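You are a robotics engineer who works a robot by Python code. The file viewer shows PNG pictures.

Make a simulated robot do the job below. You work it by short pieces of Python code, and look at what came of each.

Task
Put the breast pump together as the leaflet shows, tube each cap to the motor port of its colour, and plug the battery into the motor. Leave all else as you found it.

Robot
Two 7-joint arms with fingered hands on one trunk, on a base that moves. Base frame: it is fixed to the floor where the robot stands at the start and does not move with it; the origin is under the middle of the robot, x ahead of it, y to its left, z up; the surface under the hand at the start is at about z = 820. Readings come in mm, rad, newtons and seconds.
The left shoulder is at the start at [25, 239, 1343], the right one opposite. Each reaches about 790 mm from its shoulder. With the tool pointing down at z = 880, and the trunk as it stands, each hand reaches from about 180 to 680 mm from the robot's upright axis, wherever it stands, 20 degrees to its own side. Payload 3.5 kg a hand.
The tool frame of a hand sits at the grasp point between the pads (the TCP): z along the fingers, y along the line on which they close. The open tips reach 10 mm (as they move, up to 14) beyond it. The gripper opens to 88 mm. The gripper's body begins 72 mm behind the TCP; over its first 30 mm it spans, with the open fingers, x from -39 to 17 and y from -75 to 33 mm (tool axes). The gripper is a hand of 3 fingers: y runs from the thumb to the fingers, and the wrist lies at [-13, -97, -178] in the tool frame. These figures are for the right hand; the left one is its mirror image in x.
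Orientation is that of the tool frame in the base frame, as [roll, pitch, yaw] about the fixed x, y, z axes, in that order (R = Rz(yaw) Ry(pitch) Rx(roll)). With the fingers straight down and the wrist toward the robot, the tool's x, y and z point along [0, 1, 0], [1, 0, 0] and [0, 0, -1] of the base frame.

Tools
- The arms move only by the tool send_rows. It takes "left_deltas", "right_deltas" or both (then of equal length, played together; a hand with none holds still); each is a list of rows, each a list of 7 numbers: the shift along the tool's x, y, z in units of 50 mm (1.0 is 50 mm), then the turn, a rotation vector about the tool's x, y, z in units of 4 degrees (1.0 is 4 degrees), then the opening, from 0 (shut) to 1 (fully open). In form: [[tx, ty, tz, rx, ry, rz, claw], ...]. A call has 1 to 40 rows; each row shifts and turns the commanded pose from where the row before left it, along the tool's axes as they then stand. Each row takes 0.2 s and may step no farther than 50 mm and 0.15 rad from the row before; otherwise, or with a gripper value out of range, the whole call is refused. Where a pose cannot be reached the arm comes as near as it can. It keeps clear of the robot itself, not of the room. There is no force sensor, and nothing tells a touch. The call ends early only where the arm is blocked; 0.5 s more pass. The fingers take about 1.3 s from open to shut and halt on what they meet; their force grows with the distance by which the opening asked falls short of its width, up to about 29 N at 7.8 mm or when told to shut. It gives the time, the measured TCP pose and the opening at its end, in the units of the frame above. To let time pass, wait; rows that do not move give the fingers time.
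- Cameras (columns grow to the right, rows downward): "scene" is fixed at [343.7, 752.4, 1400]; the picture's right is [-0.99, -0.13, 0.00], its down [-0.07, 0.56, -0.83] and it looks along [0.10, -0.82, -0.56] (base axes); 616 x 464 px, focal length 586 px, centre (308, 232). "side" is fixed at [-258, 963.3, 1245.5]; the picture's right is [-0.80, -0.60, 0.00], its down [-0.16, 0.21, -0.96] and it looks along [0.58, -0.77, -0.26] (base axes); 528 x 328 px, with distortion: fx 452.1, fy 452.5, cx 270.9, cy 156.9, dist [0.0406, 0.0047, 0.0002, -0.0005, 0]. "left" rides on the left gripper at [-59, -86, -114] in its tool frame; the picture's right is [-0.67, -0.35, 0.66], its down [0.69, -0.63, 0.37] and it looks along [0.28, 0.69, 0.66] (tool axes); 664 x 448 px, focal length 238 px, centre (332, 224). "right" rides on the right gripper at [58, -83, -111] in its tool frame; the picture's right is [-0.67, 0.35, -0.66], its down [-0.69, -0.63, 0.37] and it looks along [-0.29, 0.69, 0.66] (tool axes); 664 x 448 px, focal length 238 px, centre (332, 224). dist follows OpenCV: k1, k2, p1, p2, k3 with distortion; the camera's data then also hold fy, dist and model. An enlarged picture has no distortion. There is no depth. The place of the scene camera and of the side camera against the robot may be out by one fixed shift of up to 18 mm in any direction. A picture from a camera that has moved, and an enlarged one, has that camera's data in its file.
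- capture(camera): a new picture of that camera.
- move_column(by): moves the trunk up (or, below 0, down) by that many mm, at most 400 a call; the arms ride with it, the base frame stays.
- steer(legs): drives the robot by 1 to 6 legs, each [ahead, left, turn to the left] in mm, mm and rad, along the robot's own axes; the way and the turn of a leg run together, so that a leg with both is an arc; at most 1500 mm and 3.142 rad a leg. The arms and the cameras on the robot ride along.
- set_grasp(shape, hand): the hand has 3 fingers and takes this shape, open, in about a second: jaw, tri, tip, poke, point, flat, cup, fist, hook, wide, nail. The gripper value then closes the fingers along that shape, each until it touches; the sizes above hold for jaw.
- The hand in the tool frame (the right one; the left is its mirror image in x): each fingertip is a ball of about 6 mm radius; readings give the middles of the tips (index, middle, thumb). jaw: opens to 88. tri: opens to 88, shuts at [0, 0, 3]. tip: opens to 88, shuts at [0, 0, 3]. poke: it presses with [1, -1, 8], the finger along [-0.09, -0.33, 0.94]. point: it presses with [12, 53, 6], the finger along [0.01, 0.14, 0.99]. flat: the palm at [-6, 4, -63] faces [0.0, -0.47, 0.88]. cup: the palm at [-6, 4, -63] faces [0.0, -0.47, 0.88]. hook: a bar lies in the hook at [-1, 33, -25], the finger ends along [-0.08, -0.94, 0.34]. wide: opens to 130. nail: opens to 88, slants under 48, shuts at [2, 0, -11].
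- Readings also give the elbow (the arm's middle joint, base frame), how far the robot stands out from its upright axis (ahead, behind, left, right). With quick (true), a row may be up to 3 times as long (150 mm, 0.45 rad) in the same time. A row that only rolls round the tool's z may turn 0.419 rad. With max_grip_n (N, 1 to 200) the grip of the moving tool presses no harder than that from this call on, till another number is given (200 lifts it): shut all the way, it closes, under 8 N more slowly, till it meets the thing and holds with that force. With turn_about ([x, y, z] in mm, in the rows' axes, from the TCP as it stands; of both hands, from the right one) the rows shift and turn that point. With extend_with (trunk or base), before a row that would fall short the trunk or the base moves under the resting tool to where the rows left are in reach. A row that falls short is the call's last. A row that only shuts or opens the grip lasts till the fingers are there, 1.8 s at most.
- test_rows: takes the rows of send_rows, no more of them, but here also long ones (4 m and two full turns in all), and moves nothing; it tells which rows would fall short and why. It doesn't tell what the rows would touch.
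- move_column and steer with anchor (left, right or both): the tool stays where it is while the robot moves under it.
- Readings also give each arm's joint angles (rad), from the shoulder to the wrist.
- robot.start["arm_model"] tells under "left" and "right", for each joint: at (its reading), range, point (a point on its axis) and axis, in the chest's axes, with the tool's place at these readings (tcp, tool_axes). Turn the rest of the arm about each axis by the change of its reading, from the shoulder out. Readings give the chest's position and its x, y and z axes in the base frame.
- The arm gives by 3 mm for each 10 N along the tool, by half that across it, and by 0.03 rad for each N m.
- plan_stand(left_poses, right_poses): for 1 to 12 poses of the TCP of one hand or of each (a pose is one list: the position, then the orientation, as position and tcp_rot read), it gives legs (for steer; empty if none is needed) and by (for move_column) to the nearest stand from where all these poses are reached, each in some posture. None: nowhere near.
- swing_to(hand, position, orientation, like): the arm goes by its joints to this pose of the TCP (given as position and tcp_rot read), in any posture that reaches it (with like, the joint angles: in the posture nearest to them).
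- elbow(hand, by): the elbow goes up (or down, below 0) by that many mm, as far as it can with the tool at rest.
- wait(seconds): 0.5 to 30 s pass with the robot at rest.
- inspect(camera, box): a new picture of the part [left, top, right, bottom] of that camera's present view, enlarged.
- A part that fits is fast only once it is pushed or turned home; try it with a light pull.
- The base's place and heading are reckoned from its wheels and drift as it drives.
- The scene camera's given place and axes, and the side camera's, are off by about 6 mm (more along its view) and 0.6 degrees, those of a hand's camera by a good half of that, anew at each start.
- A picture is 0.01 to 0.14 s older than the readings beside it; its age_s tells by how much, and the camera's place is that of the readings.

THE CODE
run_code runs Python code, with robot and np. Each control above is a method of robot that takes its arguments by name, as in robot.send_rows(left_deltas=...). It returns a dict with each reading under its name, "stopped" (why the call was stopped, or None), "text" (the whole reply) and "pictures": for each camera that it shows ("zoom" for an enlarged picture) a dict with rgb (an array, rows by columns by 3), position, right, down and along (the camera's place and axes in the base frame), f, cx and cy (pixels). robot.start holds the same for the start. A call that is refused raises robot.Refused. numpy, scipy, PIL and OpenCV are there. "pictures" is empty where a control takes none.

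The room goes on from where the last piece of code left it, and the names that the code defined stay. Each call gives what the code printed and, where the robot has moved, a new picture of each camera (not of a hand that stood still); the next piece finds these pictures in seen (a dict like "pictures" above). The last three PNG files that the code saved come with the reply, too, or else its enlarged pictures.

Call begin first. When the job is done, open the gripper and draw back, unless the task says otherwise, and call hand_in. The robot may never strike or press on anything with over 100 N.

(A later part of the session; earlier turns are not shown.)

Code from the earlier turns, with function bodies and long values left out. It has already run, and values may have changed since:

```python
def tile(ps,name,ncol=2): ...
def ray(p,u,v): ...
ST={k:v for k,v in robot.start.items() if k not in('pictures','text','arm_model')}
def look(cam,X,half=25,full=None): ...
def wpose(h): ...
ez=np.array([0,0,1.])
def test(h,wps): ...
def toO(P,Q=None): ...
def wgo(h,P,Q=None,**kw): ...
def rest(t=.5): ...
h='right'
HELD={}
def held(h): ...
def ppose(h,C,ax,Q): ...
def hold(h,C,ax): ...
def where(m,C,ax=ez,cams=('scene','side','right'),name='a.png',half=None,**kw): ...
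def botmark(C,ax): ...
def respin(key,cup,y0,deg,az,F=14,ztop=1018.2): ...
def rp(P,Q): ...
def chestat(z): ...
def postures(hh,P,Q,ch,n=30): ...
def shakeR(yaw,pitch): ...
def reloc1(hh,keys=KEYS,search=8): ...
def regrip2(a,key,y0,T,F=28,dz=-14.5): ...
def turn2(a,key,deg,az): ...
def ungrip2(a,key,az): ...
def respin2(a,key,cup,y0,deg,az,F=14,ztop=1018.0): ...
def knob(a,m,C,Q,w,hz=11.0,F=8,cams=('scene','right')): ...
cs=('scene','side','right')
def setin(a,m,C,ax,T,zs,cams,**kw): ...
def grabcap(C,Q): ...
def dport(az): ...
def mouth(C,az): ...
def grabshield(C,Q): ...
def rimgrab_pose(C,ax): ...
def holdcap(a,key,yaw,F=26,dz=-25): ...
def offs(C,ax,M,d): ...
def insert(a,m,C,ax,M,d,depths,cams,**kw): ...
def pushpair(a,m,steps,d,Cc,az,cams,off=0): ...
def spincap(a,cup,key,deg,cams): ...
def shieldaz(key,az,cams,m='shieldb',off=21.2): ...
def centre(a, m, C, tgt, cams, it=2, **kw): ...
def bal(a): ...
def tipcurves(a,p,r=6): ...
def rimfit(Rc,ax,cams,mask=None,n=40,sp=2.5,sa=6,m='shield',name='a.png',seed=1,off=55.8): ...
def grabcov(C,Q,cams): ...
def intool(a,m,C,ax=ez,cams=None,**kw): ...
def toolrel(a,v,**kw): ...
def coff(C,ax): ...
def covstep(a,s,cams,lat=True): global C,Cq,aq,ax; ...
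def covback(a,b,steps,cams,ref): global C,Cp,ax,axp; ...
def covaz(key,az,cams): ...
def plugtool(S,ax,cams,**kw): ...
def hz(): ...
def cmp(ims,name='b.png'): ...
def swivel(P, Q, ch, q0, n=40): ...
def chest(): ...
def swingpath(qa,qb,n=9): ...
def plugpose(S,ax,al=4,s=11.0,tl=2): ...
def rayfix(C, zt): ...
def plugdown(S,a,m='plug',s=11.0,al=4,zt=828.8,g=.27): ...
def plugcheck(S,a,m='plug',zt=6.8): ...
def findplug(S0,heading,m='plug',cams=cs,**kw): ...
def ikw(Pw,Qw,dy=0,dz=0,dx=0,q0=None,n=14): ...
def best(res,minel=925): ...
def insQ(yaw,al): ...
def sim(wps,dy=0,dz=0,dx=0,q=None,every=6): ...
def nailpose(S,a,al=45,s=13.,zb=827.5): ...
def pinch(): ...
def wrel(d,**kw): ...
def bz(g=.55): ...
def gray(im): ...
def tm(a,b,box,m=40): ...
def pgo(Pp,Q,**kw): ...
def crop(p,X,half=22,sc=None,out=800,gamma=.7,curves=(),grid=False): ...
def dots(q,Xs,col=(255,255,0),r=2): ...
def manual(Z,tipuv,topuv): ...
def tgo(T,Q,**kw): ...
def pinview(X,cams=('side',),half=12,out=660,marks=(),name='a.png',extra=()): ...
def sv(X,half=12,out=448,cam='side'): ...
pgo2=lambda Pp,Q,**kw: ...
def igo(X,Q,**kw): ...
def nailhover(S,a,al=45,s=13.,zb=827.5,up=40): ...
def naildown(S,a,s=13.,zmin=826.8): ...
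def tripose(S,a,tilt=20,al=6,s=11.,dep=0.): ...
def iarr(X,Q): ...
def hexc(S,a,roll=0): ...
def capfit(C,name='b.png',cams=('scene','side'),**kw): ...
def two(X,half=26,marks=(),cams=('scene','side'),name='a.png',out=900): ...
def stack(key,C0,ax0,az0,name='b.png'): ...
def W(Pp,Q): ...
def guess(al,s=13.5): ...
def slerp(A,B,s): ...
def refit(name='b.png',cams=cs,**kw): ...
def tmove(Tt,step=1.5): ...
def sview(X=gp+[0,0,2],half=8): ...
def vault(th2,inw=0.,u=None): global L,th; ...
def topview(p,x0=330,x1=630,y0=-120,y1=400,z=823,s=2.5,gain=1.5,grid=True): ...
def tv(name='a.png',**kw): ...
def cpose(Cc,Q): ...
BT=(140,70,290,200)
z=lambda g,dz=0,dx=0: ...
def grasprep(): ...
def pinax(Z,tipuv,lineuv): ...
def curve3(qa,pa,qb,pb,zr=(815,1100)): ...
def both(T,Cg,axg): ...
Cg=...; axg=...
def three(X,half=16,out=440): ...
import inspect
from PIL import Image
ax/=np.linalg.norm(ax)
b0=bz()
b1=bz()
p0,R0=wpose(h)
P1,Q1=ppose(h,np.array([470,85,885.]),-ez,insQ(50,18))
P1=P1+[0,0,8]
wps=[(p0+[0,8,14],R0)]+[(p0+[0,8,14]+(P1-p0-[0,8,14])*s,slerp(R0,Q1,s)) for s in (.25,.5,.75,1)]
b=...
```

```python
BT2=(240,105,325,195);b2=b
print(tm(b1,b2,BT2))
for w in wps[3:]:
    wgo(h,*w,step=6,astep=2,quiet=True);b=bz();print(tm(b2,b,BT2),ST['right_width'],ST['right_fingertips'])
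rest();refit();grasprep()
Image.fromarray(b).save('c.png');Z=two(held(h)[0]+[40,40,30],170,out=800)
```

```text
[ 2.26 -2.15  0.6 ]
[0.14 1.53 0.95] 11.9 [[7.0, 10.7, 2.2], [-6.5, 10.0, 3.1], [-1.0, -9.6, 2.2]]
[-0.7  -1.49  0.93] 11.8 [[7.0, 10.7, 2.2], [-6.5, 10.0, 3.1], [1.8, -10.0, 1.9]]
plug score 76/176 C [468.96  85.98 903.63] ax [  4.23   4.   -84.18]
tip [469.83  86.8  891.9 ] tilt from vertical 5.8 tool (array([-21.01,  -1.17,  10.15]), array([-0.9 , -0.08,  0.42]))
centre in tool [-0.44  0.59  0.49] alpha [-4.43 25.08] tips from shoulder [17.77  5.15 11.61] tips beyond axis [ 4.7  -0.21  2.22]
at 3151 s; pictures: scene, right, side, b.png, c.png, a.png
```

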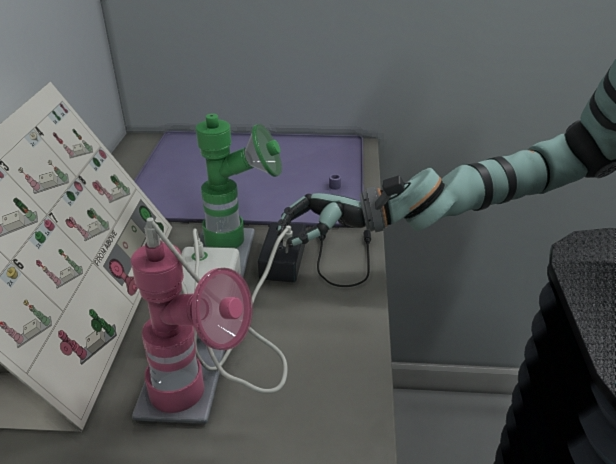

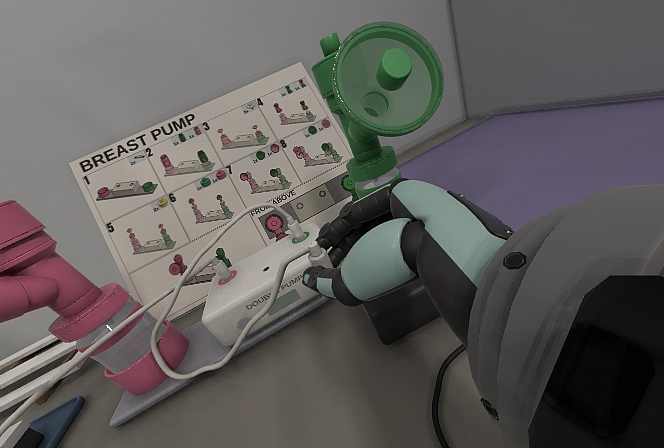

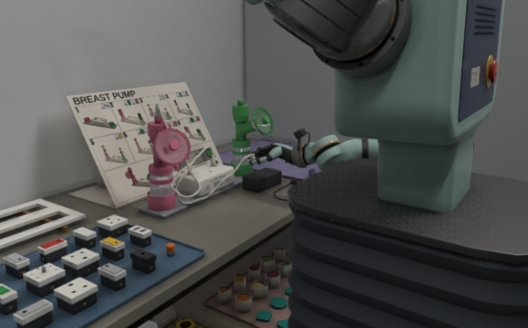

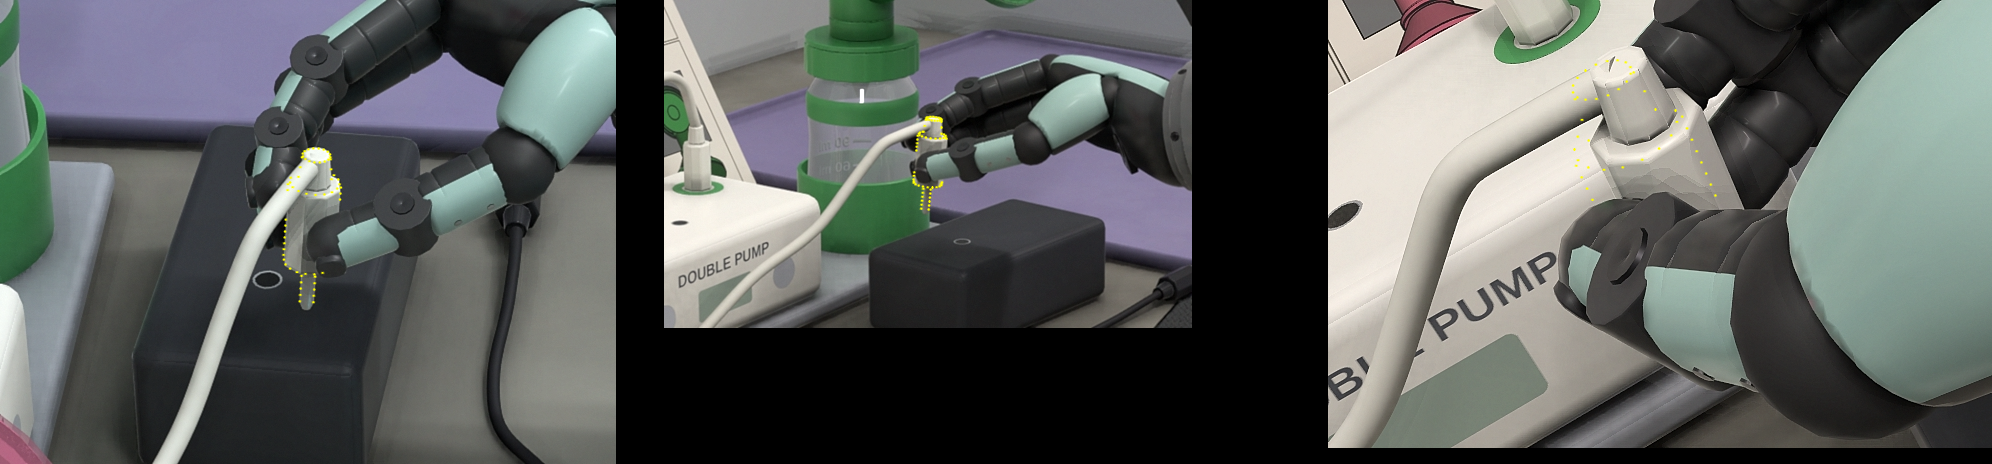

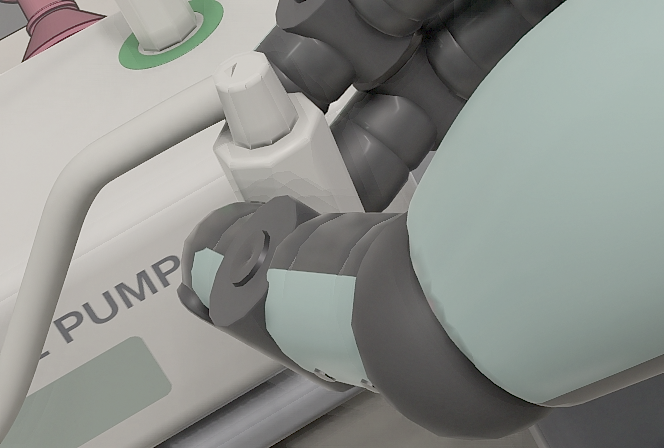

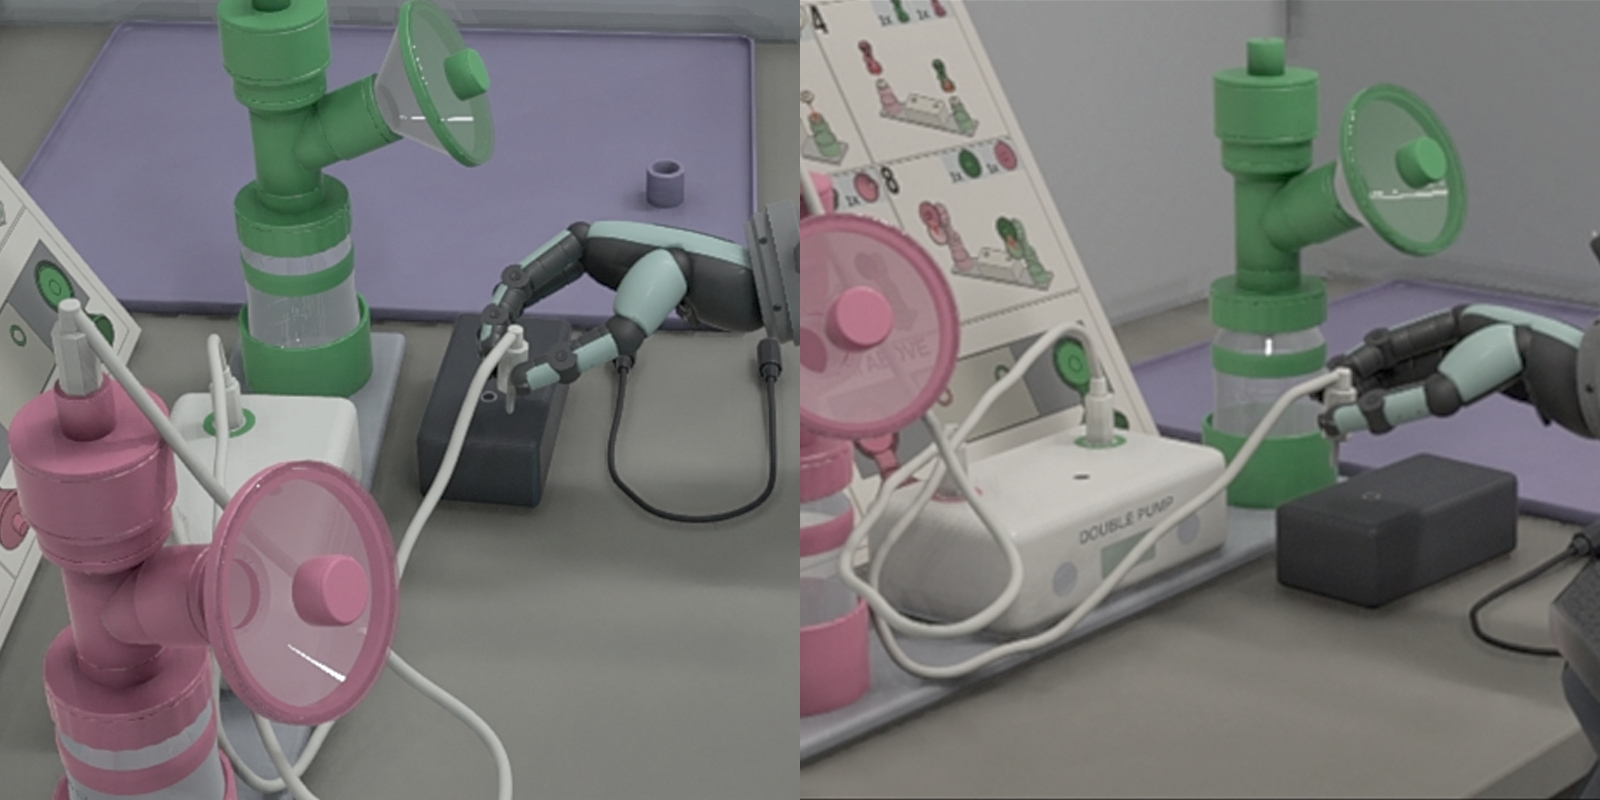

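```python
X=np.array([565,235,885.])
Z=[crop(look(c,X,95),X,95,out=800) for c in cs]
tile(Z[:2] if False else [q['rgb'] for q in Z],'a.png',3)
```

```text
at 3151 s; pictures: none, as the robot has not moved
```

```python
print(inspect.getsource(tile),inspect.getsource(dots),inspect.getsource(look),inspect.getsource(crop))
tile([dots(q,[]) for q in Z],'d.png',3)
```

```text
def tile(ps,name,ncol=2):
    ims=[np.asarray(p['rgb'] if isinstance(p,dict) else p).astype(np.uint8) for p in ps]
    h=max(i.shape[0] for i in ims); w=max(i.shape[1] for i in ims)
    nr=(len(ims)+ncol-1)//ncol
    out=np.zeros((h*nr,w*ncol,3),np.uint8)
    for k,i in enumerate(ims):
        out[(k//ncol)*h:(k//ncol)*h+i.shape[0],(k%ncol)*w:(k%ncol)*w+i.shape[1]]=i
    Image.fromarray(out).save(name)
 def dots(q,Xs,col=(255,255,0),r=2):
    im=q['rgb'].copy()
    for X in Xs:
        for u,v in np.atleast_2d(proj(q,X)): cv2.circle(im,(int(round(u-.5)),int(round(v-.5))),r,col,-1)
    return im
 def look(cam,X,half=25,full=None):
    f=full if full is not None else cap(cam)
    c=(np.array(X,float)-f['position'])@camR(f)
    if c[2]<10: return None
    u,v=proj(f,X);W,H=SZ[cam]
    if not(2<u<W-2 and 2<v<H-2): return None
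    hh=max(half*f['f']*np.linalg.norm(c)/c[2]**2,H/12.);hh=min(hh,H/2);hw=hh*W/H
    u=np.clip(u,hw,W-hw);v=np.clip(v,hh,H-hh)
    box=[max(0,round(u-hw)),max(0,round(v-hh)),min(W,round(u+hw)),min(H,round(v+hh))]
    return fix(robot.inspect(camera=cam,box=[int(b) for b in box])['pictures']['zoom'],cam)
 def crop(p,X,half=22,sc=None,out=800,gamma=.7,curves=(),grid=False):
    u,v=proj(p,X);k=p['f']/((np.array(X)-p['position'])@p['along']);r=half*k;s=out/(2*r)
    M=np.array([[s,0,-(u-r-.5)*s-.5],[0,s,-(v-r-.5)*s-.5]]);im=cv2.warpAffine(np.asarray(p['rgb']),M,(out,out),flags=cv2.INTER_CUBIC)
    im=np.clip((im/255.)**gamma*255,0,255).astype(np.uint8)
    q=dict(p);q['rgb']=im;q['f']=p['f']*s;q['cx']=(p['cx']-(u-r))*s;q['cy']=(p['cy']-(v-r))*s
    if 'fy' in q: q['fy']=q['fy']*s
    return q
at 3151 s; pictures: none, as the robot has not moved
```

```python
tile(Z[:2],'a.png',2);tile(Z[2:],'b.png',1)
```

```text
at 3151 s; pictures: a.png, b.png
```

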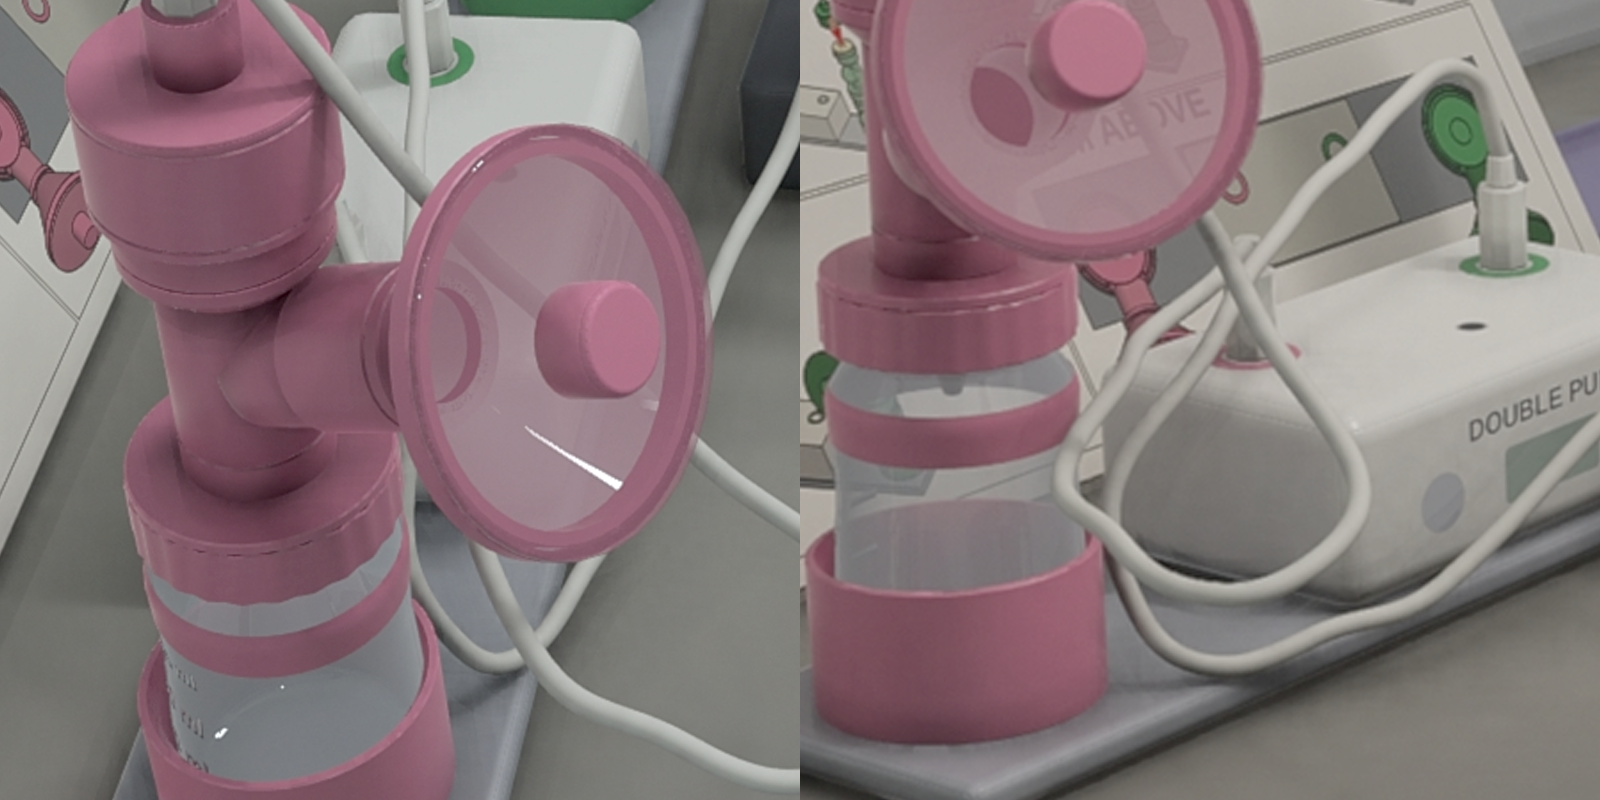

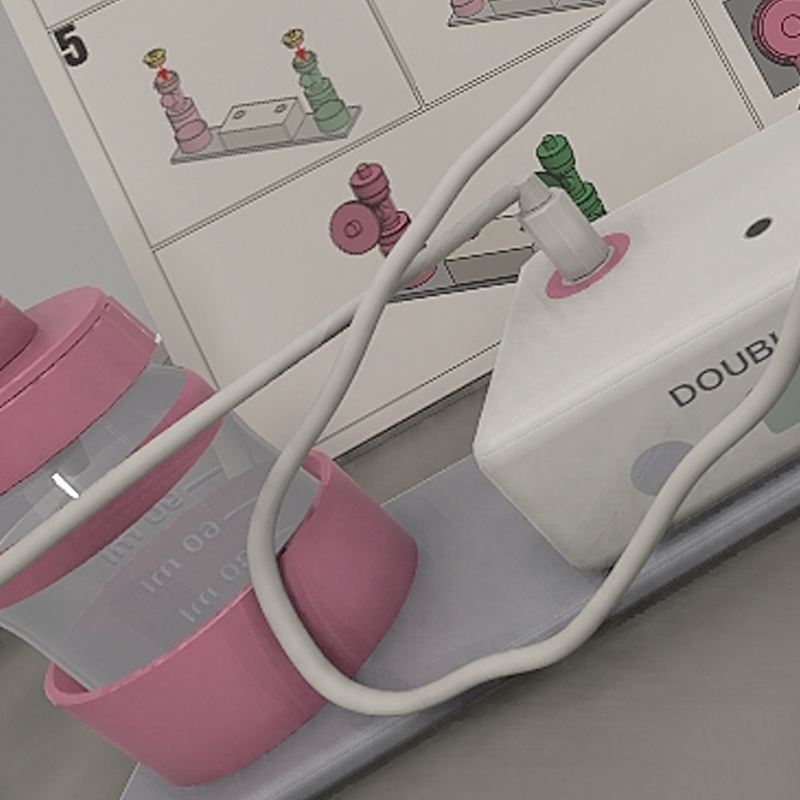

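```python
b3=bz();Qi=insQ(50,22)
PA=[ppose(h,np.array(T,float),-ez,Qi) for T in ([465,100,930],[465,100,990],[468,100,1050],[480,90,1095],[540,35,1095],list(Cg+[0,0,30]),list(Cg+[0,0,-13]))]
print(test(h,[toO(*w) for w in PA]))
for w in PA[:4]:
    wgo(h,*w,step=8,astep=2,quiet=True);b=bz();s=tm(b3,b,BT2);print(s,ST['right_width'],ST['right_fingertips'],ST['right_elbow'])
    if abs(s[0])+abs(s[1])>12 or ST['right_width']<9: break
Image.fromarray(b).save('c.png');Z=two(np.array([530,100,980.]),190,out=800)
```

```text
every row is in reach
[ 0.9  -0.24  0.99] 11.8 [[7.0, 10.7, 2.2], [-6.5, 10.0, 3.1], [1.8, -10.0, 1.9]] [49.8, -132.2, 1008.3]
[-0.05 -5.25  0.95] 11.0 [[6.2, 10.3, 3.6], [-8.3, 10.4, 3.1], [1.4, -9.3, 2.2]] [67.0, -149.6, 1030.2]
[-0.4  -4.19  0.95] 10.8 [[6.2, 10.3, 3.6], [-6.7, 10.0, 3.4], [1.4, -9.3, 2.2]] [95.2, -160.2, 1047.6]
[ 0.75 -4.08  0.95] 10.8 [[6.2, 10.3, 3.6], [-6.7, 10.0, 3.4], [1.4, -9.3, 2.2]] [121.3, -173.5, 1070.1]
at 3158 s; pictures: scene, right, side, c.png, a.png
```

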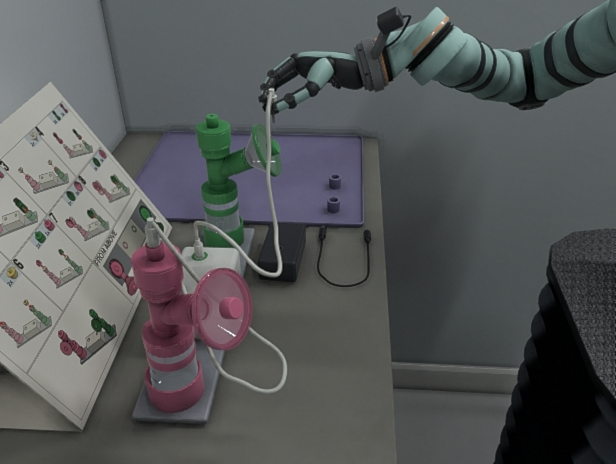

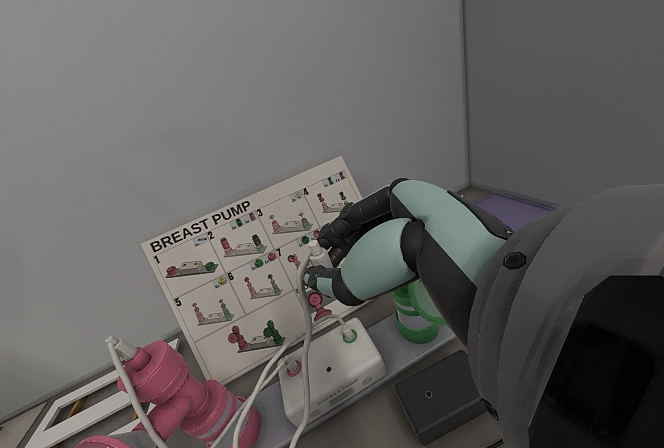

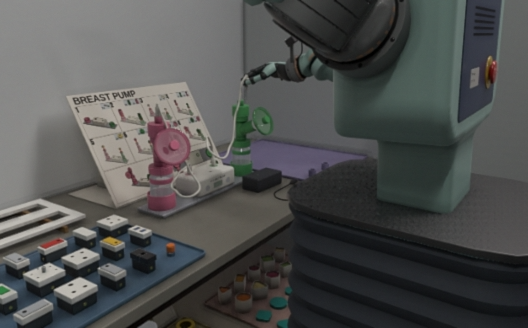

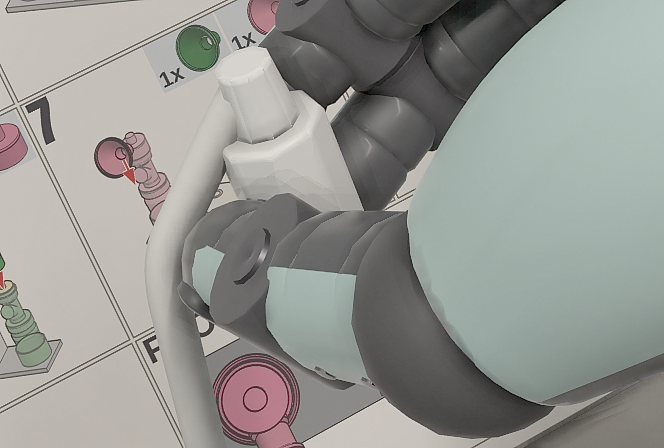

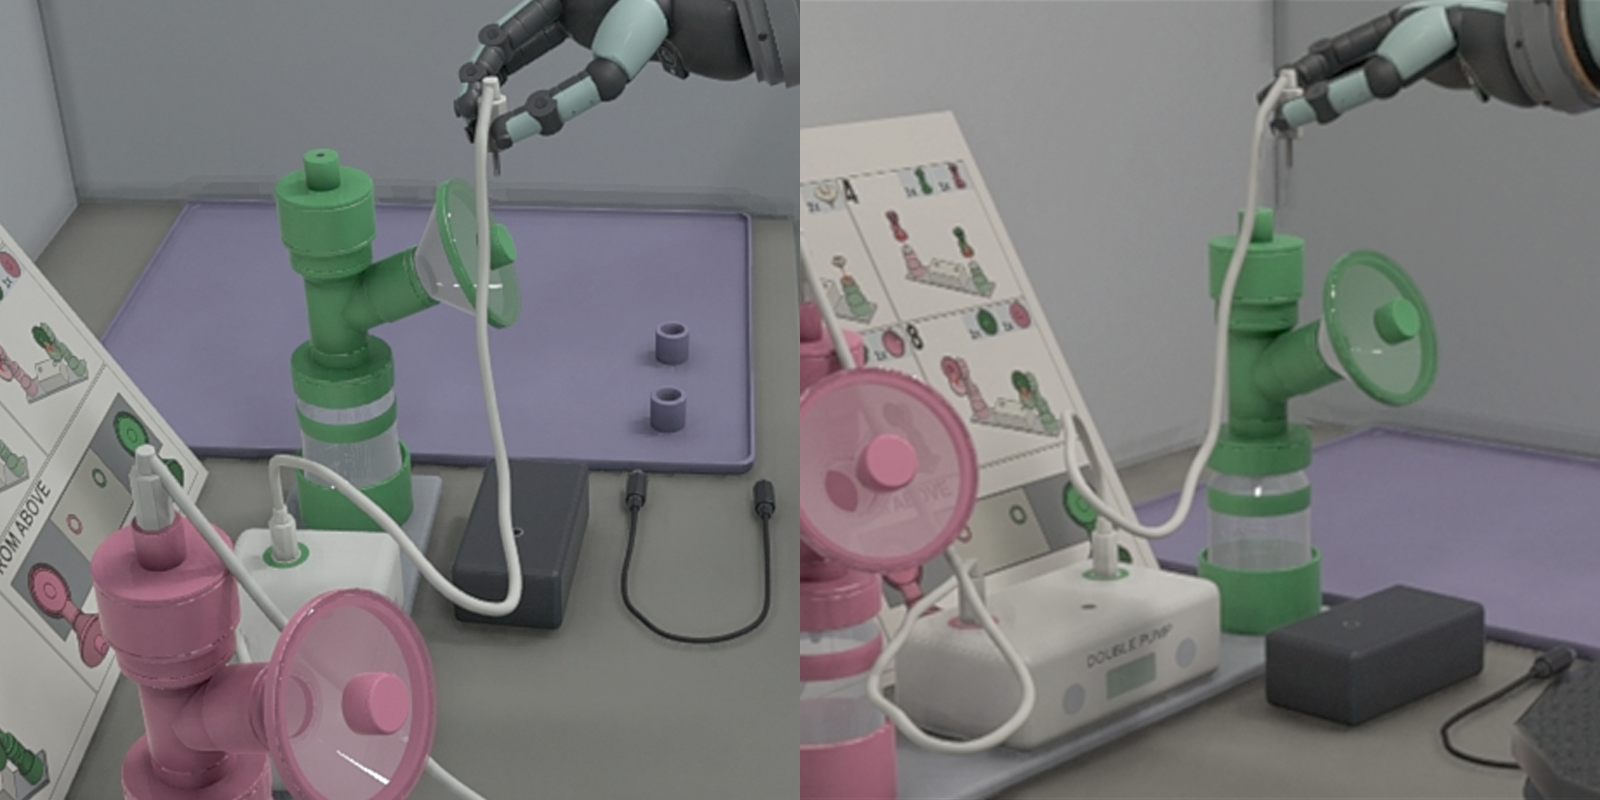

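```python
b4=bz()
for w in PA[4:6]:
    wgo(h,*w,step=7,astep=2,quiet=True);b=bz();s=tm(b4,b,BT2);print(s,ST['right_width'],ST['right_fingertips'],ST['right_elbow'])
    if abs(s[0])+abs(s[1])>12 or ST['right_width']<9: break
rest()
Image.fromarray(b).save('c.png');Z=two(Cg+[0,0,22],42,marks=[held(h)[0],Cg],out=900)
```

```text
[2.26 0.31 0.93] 10.8 [[6.2, 10.3, 3.6], [-6.7, 10.0, 3.4], [1.4, -9.3, 2.2]] [131.6, -193.7, 1111.4]
[5.18 0.31 0.73] 10.8 [[6.2, 10.3, 3.6], [-6.7, 10.0, 3.4], [1.4, -9.3, 2.2]] [147.3, -197.7, 1125.5]
at 3165 s; pictures: scene, right, side, c.png, a.png
```

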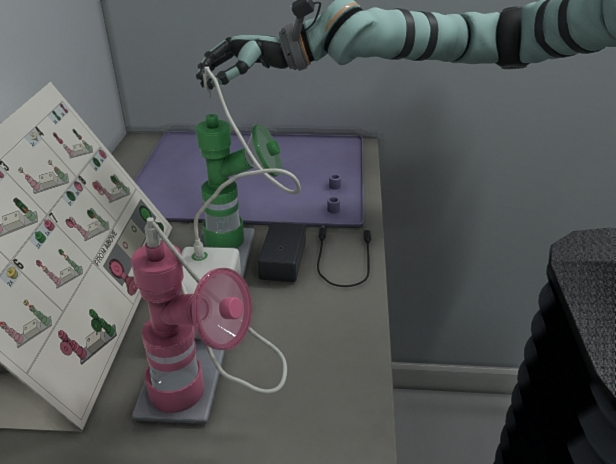

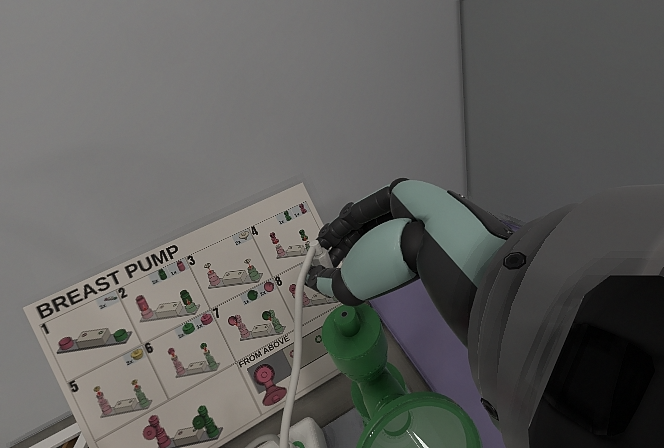

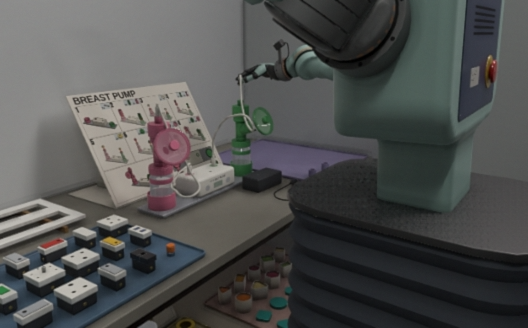

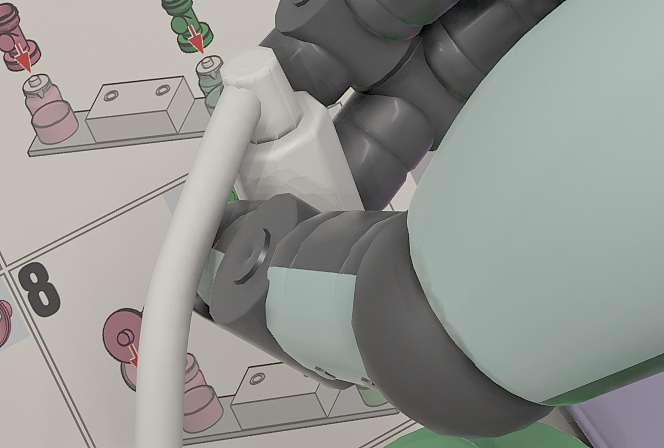

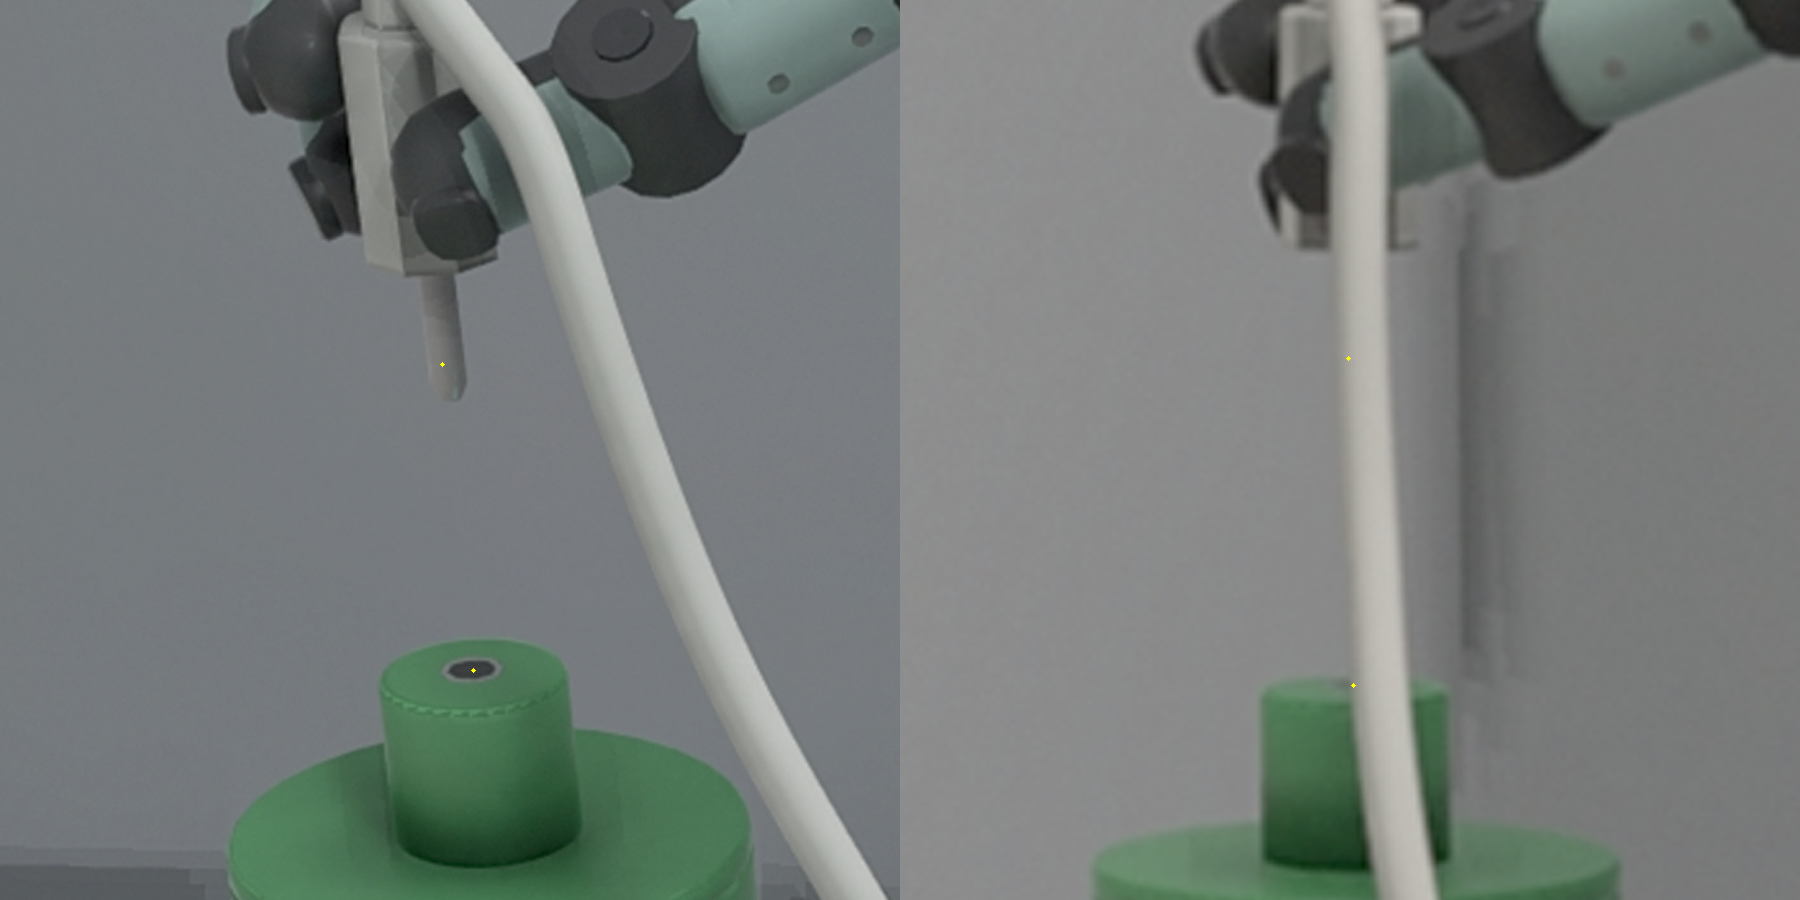

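```python
def pinax2(Z,tip0,line0,l1a,l1b):
    o,d=ray(Z[0],*tip0);o1,a1=ray(Z[1],*l1a);n1=np.cross(a1,ray(Z[1],*l1b)[1]);n1/=np.linalg.norm(n1)
    T=o+d*((o1-o)@n1)/(d@n1);n0=np.cross(d,ray(Z[0],*line0)[1]);ax=np.cross(n0,n1);ax/=np.linalg.norm(ax);ax*=-np.sign(ax[2]);p,R=wpose(h)
    print('tip',T,'tilt',np.degrees(np.arcsin(ax[:2])),'tool',R.T@(T-p),R.T@ax);return T,ax
T,ax=pinax2(Z,(449,385),(405,45),(1350,15),(1350.5,243))
print(held(h))
refit(cams=('scene','side'),sp=1,sa=3)
Cg,axg=where('cap',Cg,axg,cams=cs,name='c.png',n=24,sp=1,sa=1,ranges=(1.5,1,.6))
```

```text
tip [ 666.97 -252.27  984.48] tilt [-1.99  2.01] tool [-180.67  203.15  -63.76] [-0.9  -0.12  0.42]
(array([ 591.72,  -12.92, 1083.24]), array([-0.  ,  0.01, -1.  ]))
plug score 57/125 C [ 592.27  -15.5  1094.02] ax [ -0.07  -2.1  -87.9 ]
tip [ 592.25  -15.93 1082.22] tilt from vertical 2.1 tool (array([-22.91,   1.1 ,   8.88]), array([-0.92, -0.05,  0.39]))
cap score 324/578 C [ 592.42  -13.9  1052.49] ax [-0.1   0.33 89.65]
at 3165 s; pictures: b.png, c.png
```

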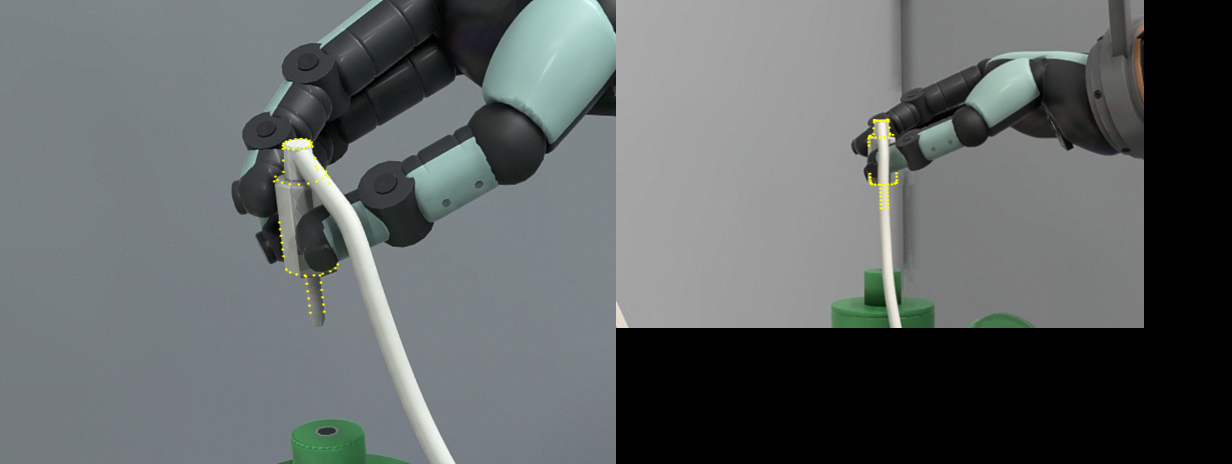

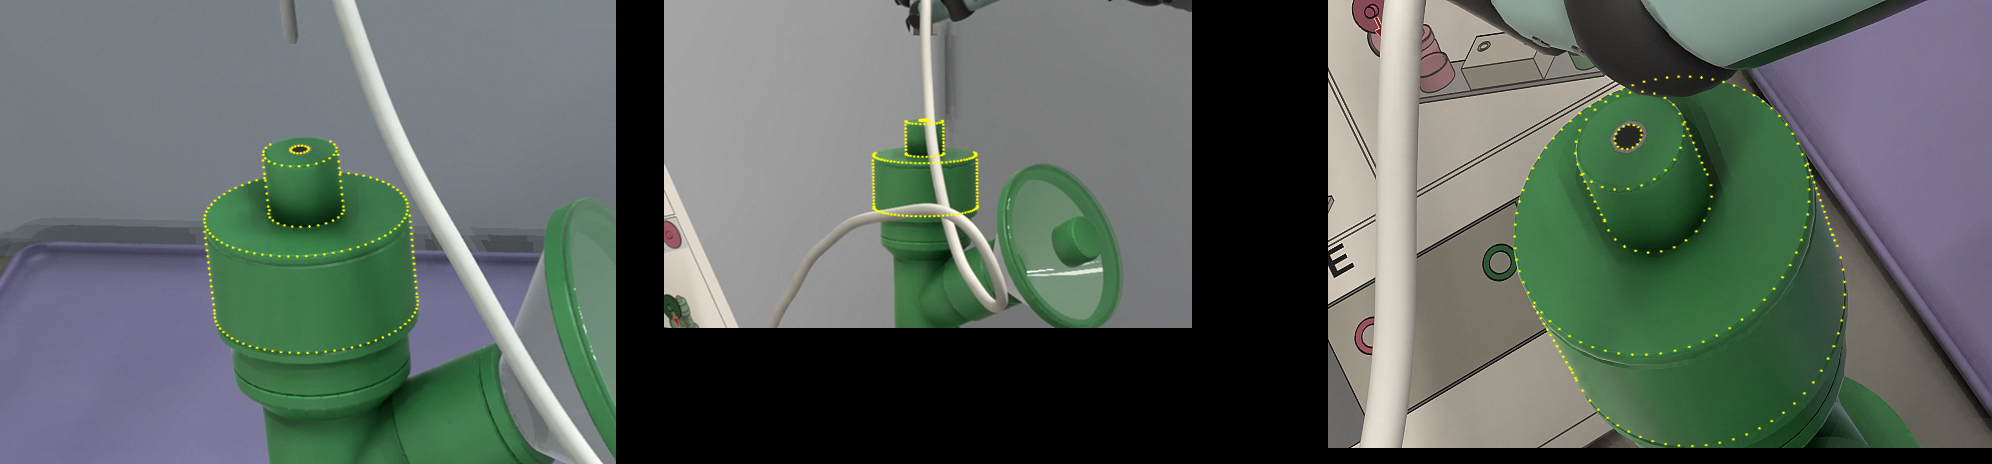

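```python
T,ax=pinax2(Z,(449,385),(405,45),(450,15),(450.5,243))
T2,ax2=held(h)
hold(h,(T+T2)/2,(ax+ax2)/np.linalg.norm(ax+ax2));print(HELD[h])
tgo(Cg+[0,0,8],Qi,step=4);rest();print(held(h)[0]-Cg)
Z=two(Cg+[0,0,14],32,marks=[held(h)[0],Cg],out=900)
Image.fromarray(bz()).save('c.png')
```

```text
tip [ 591.29  -12.78 1081.34] tilt [-2.62  3.98] tool [-22.78  -1.72  10.79] [-0.89 -0.15  0.44]
(array([-22.84,  -0.31,   9.83]), array([-0.9 , -0.1 ,  0.42]))
[0.42 0.94 8.42]
at 3167 s; pictures: scene, right, side, a.png, c.png
```

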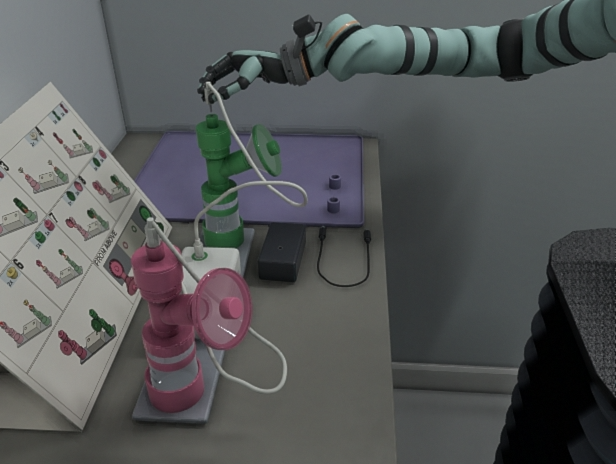

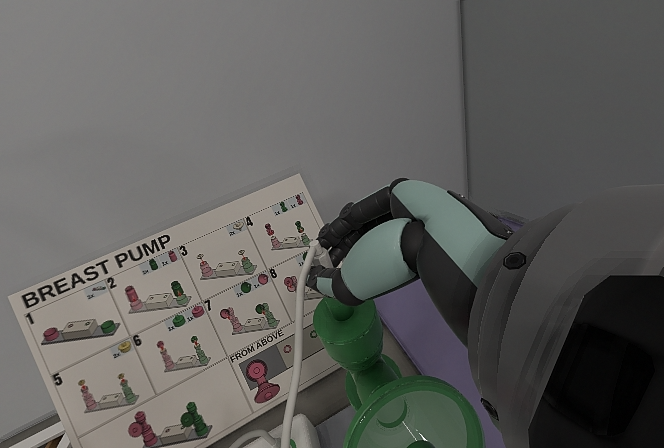

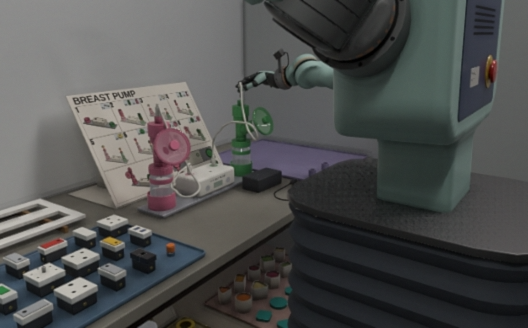

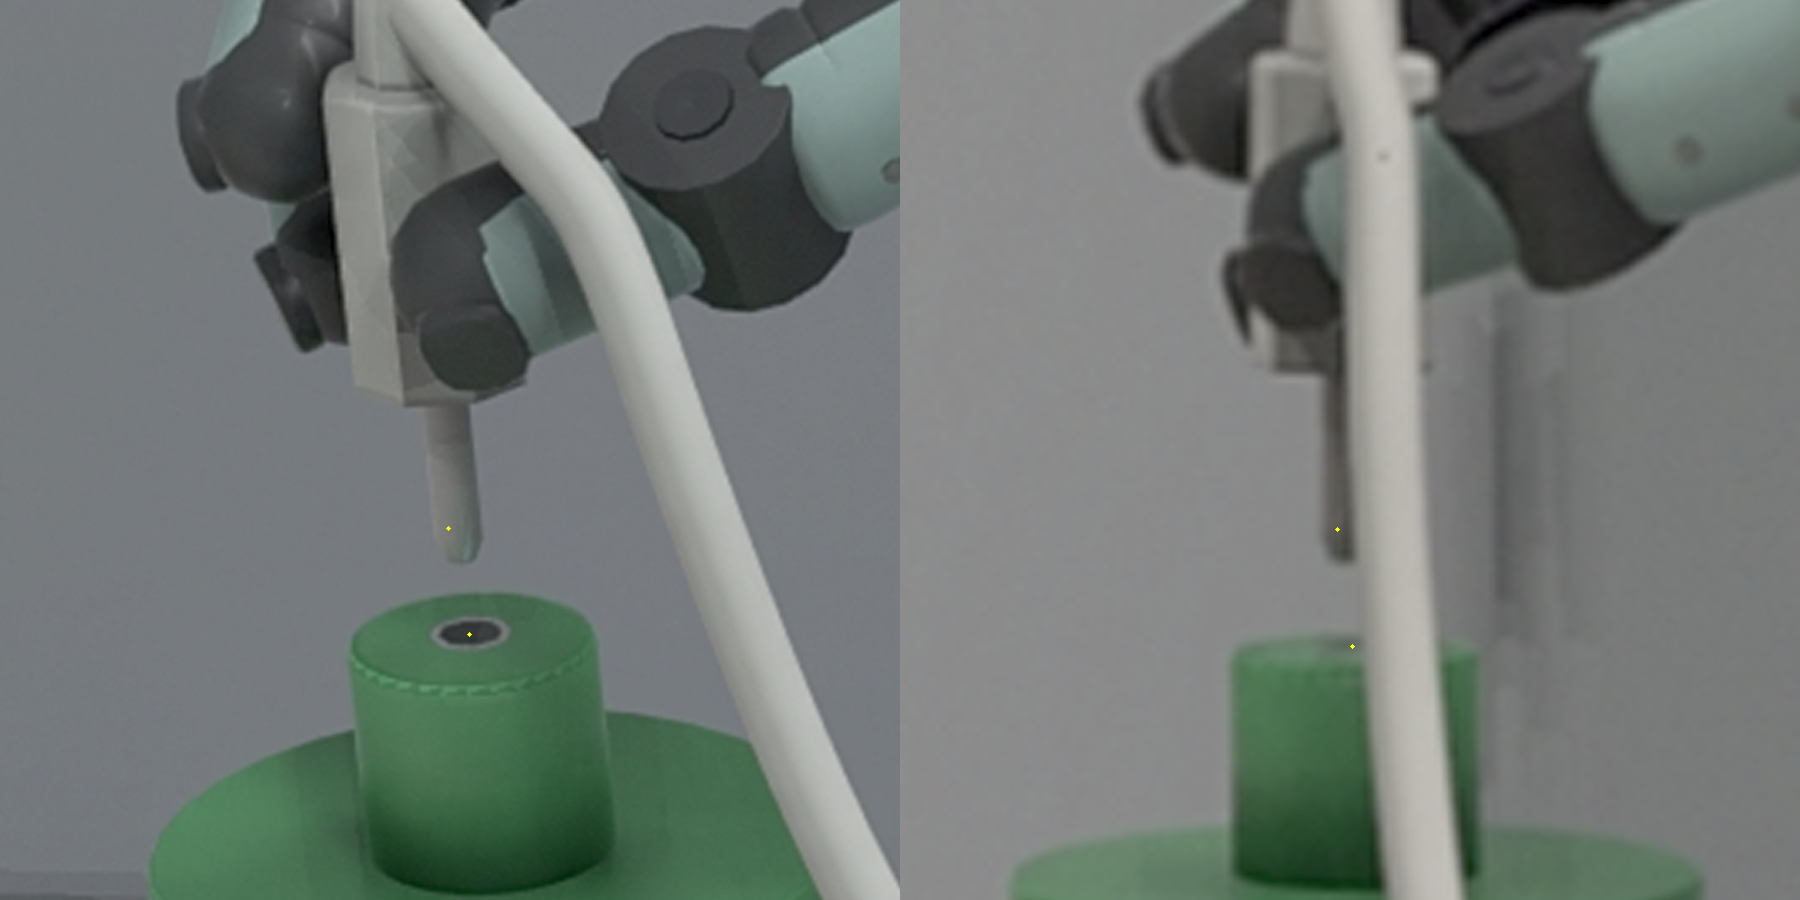

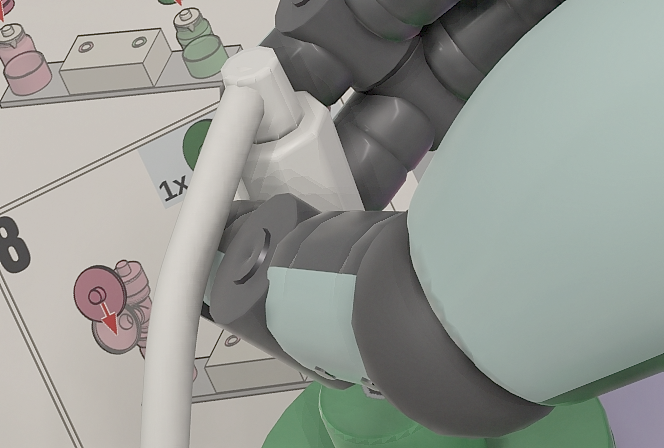

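```python
wrel([.35,-1.6,0]);wrel([0,0,-2]);wrel([0,0,-2.5])
print(held(h)[0]-Cg)
Z=two(Cg+[0,0,14],32,marks=[Cg],out=900)
```

```text
[ 2.02 -1.26  3.52]
at 3170 s; pictures: scene, right, side, a.png
```

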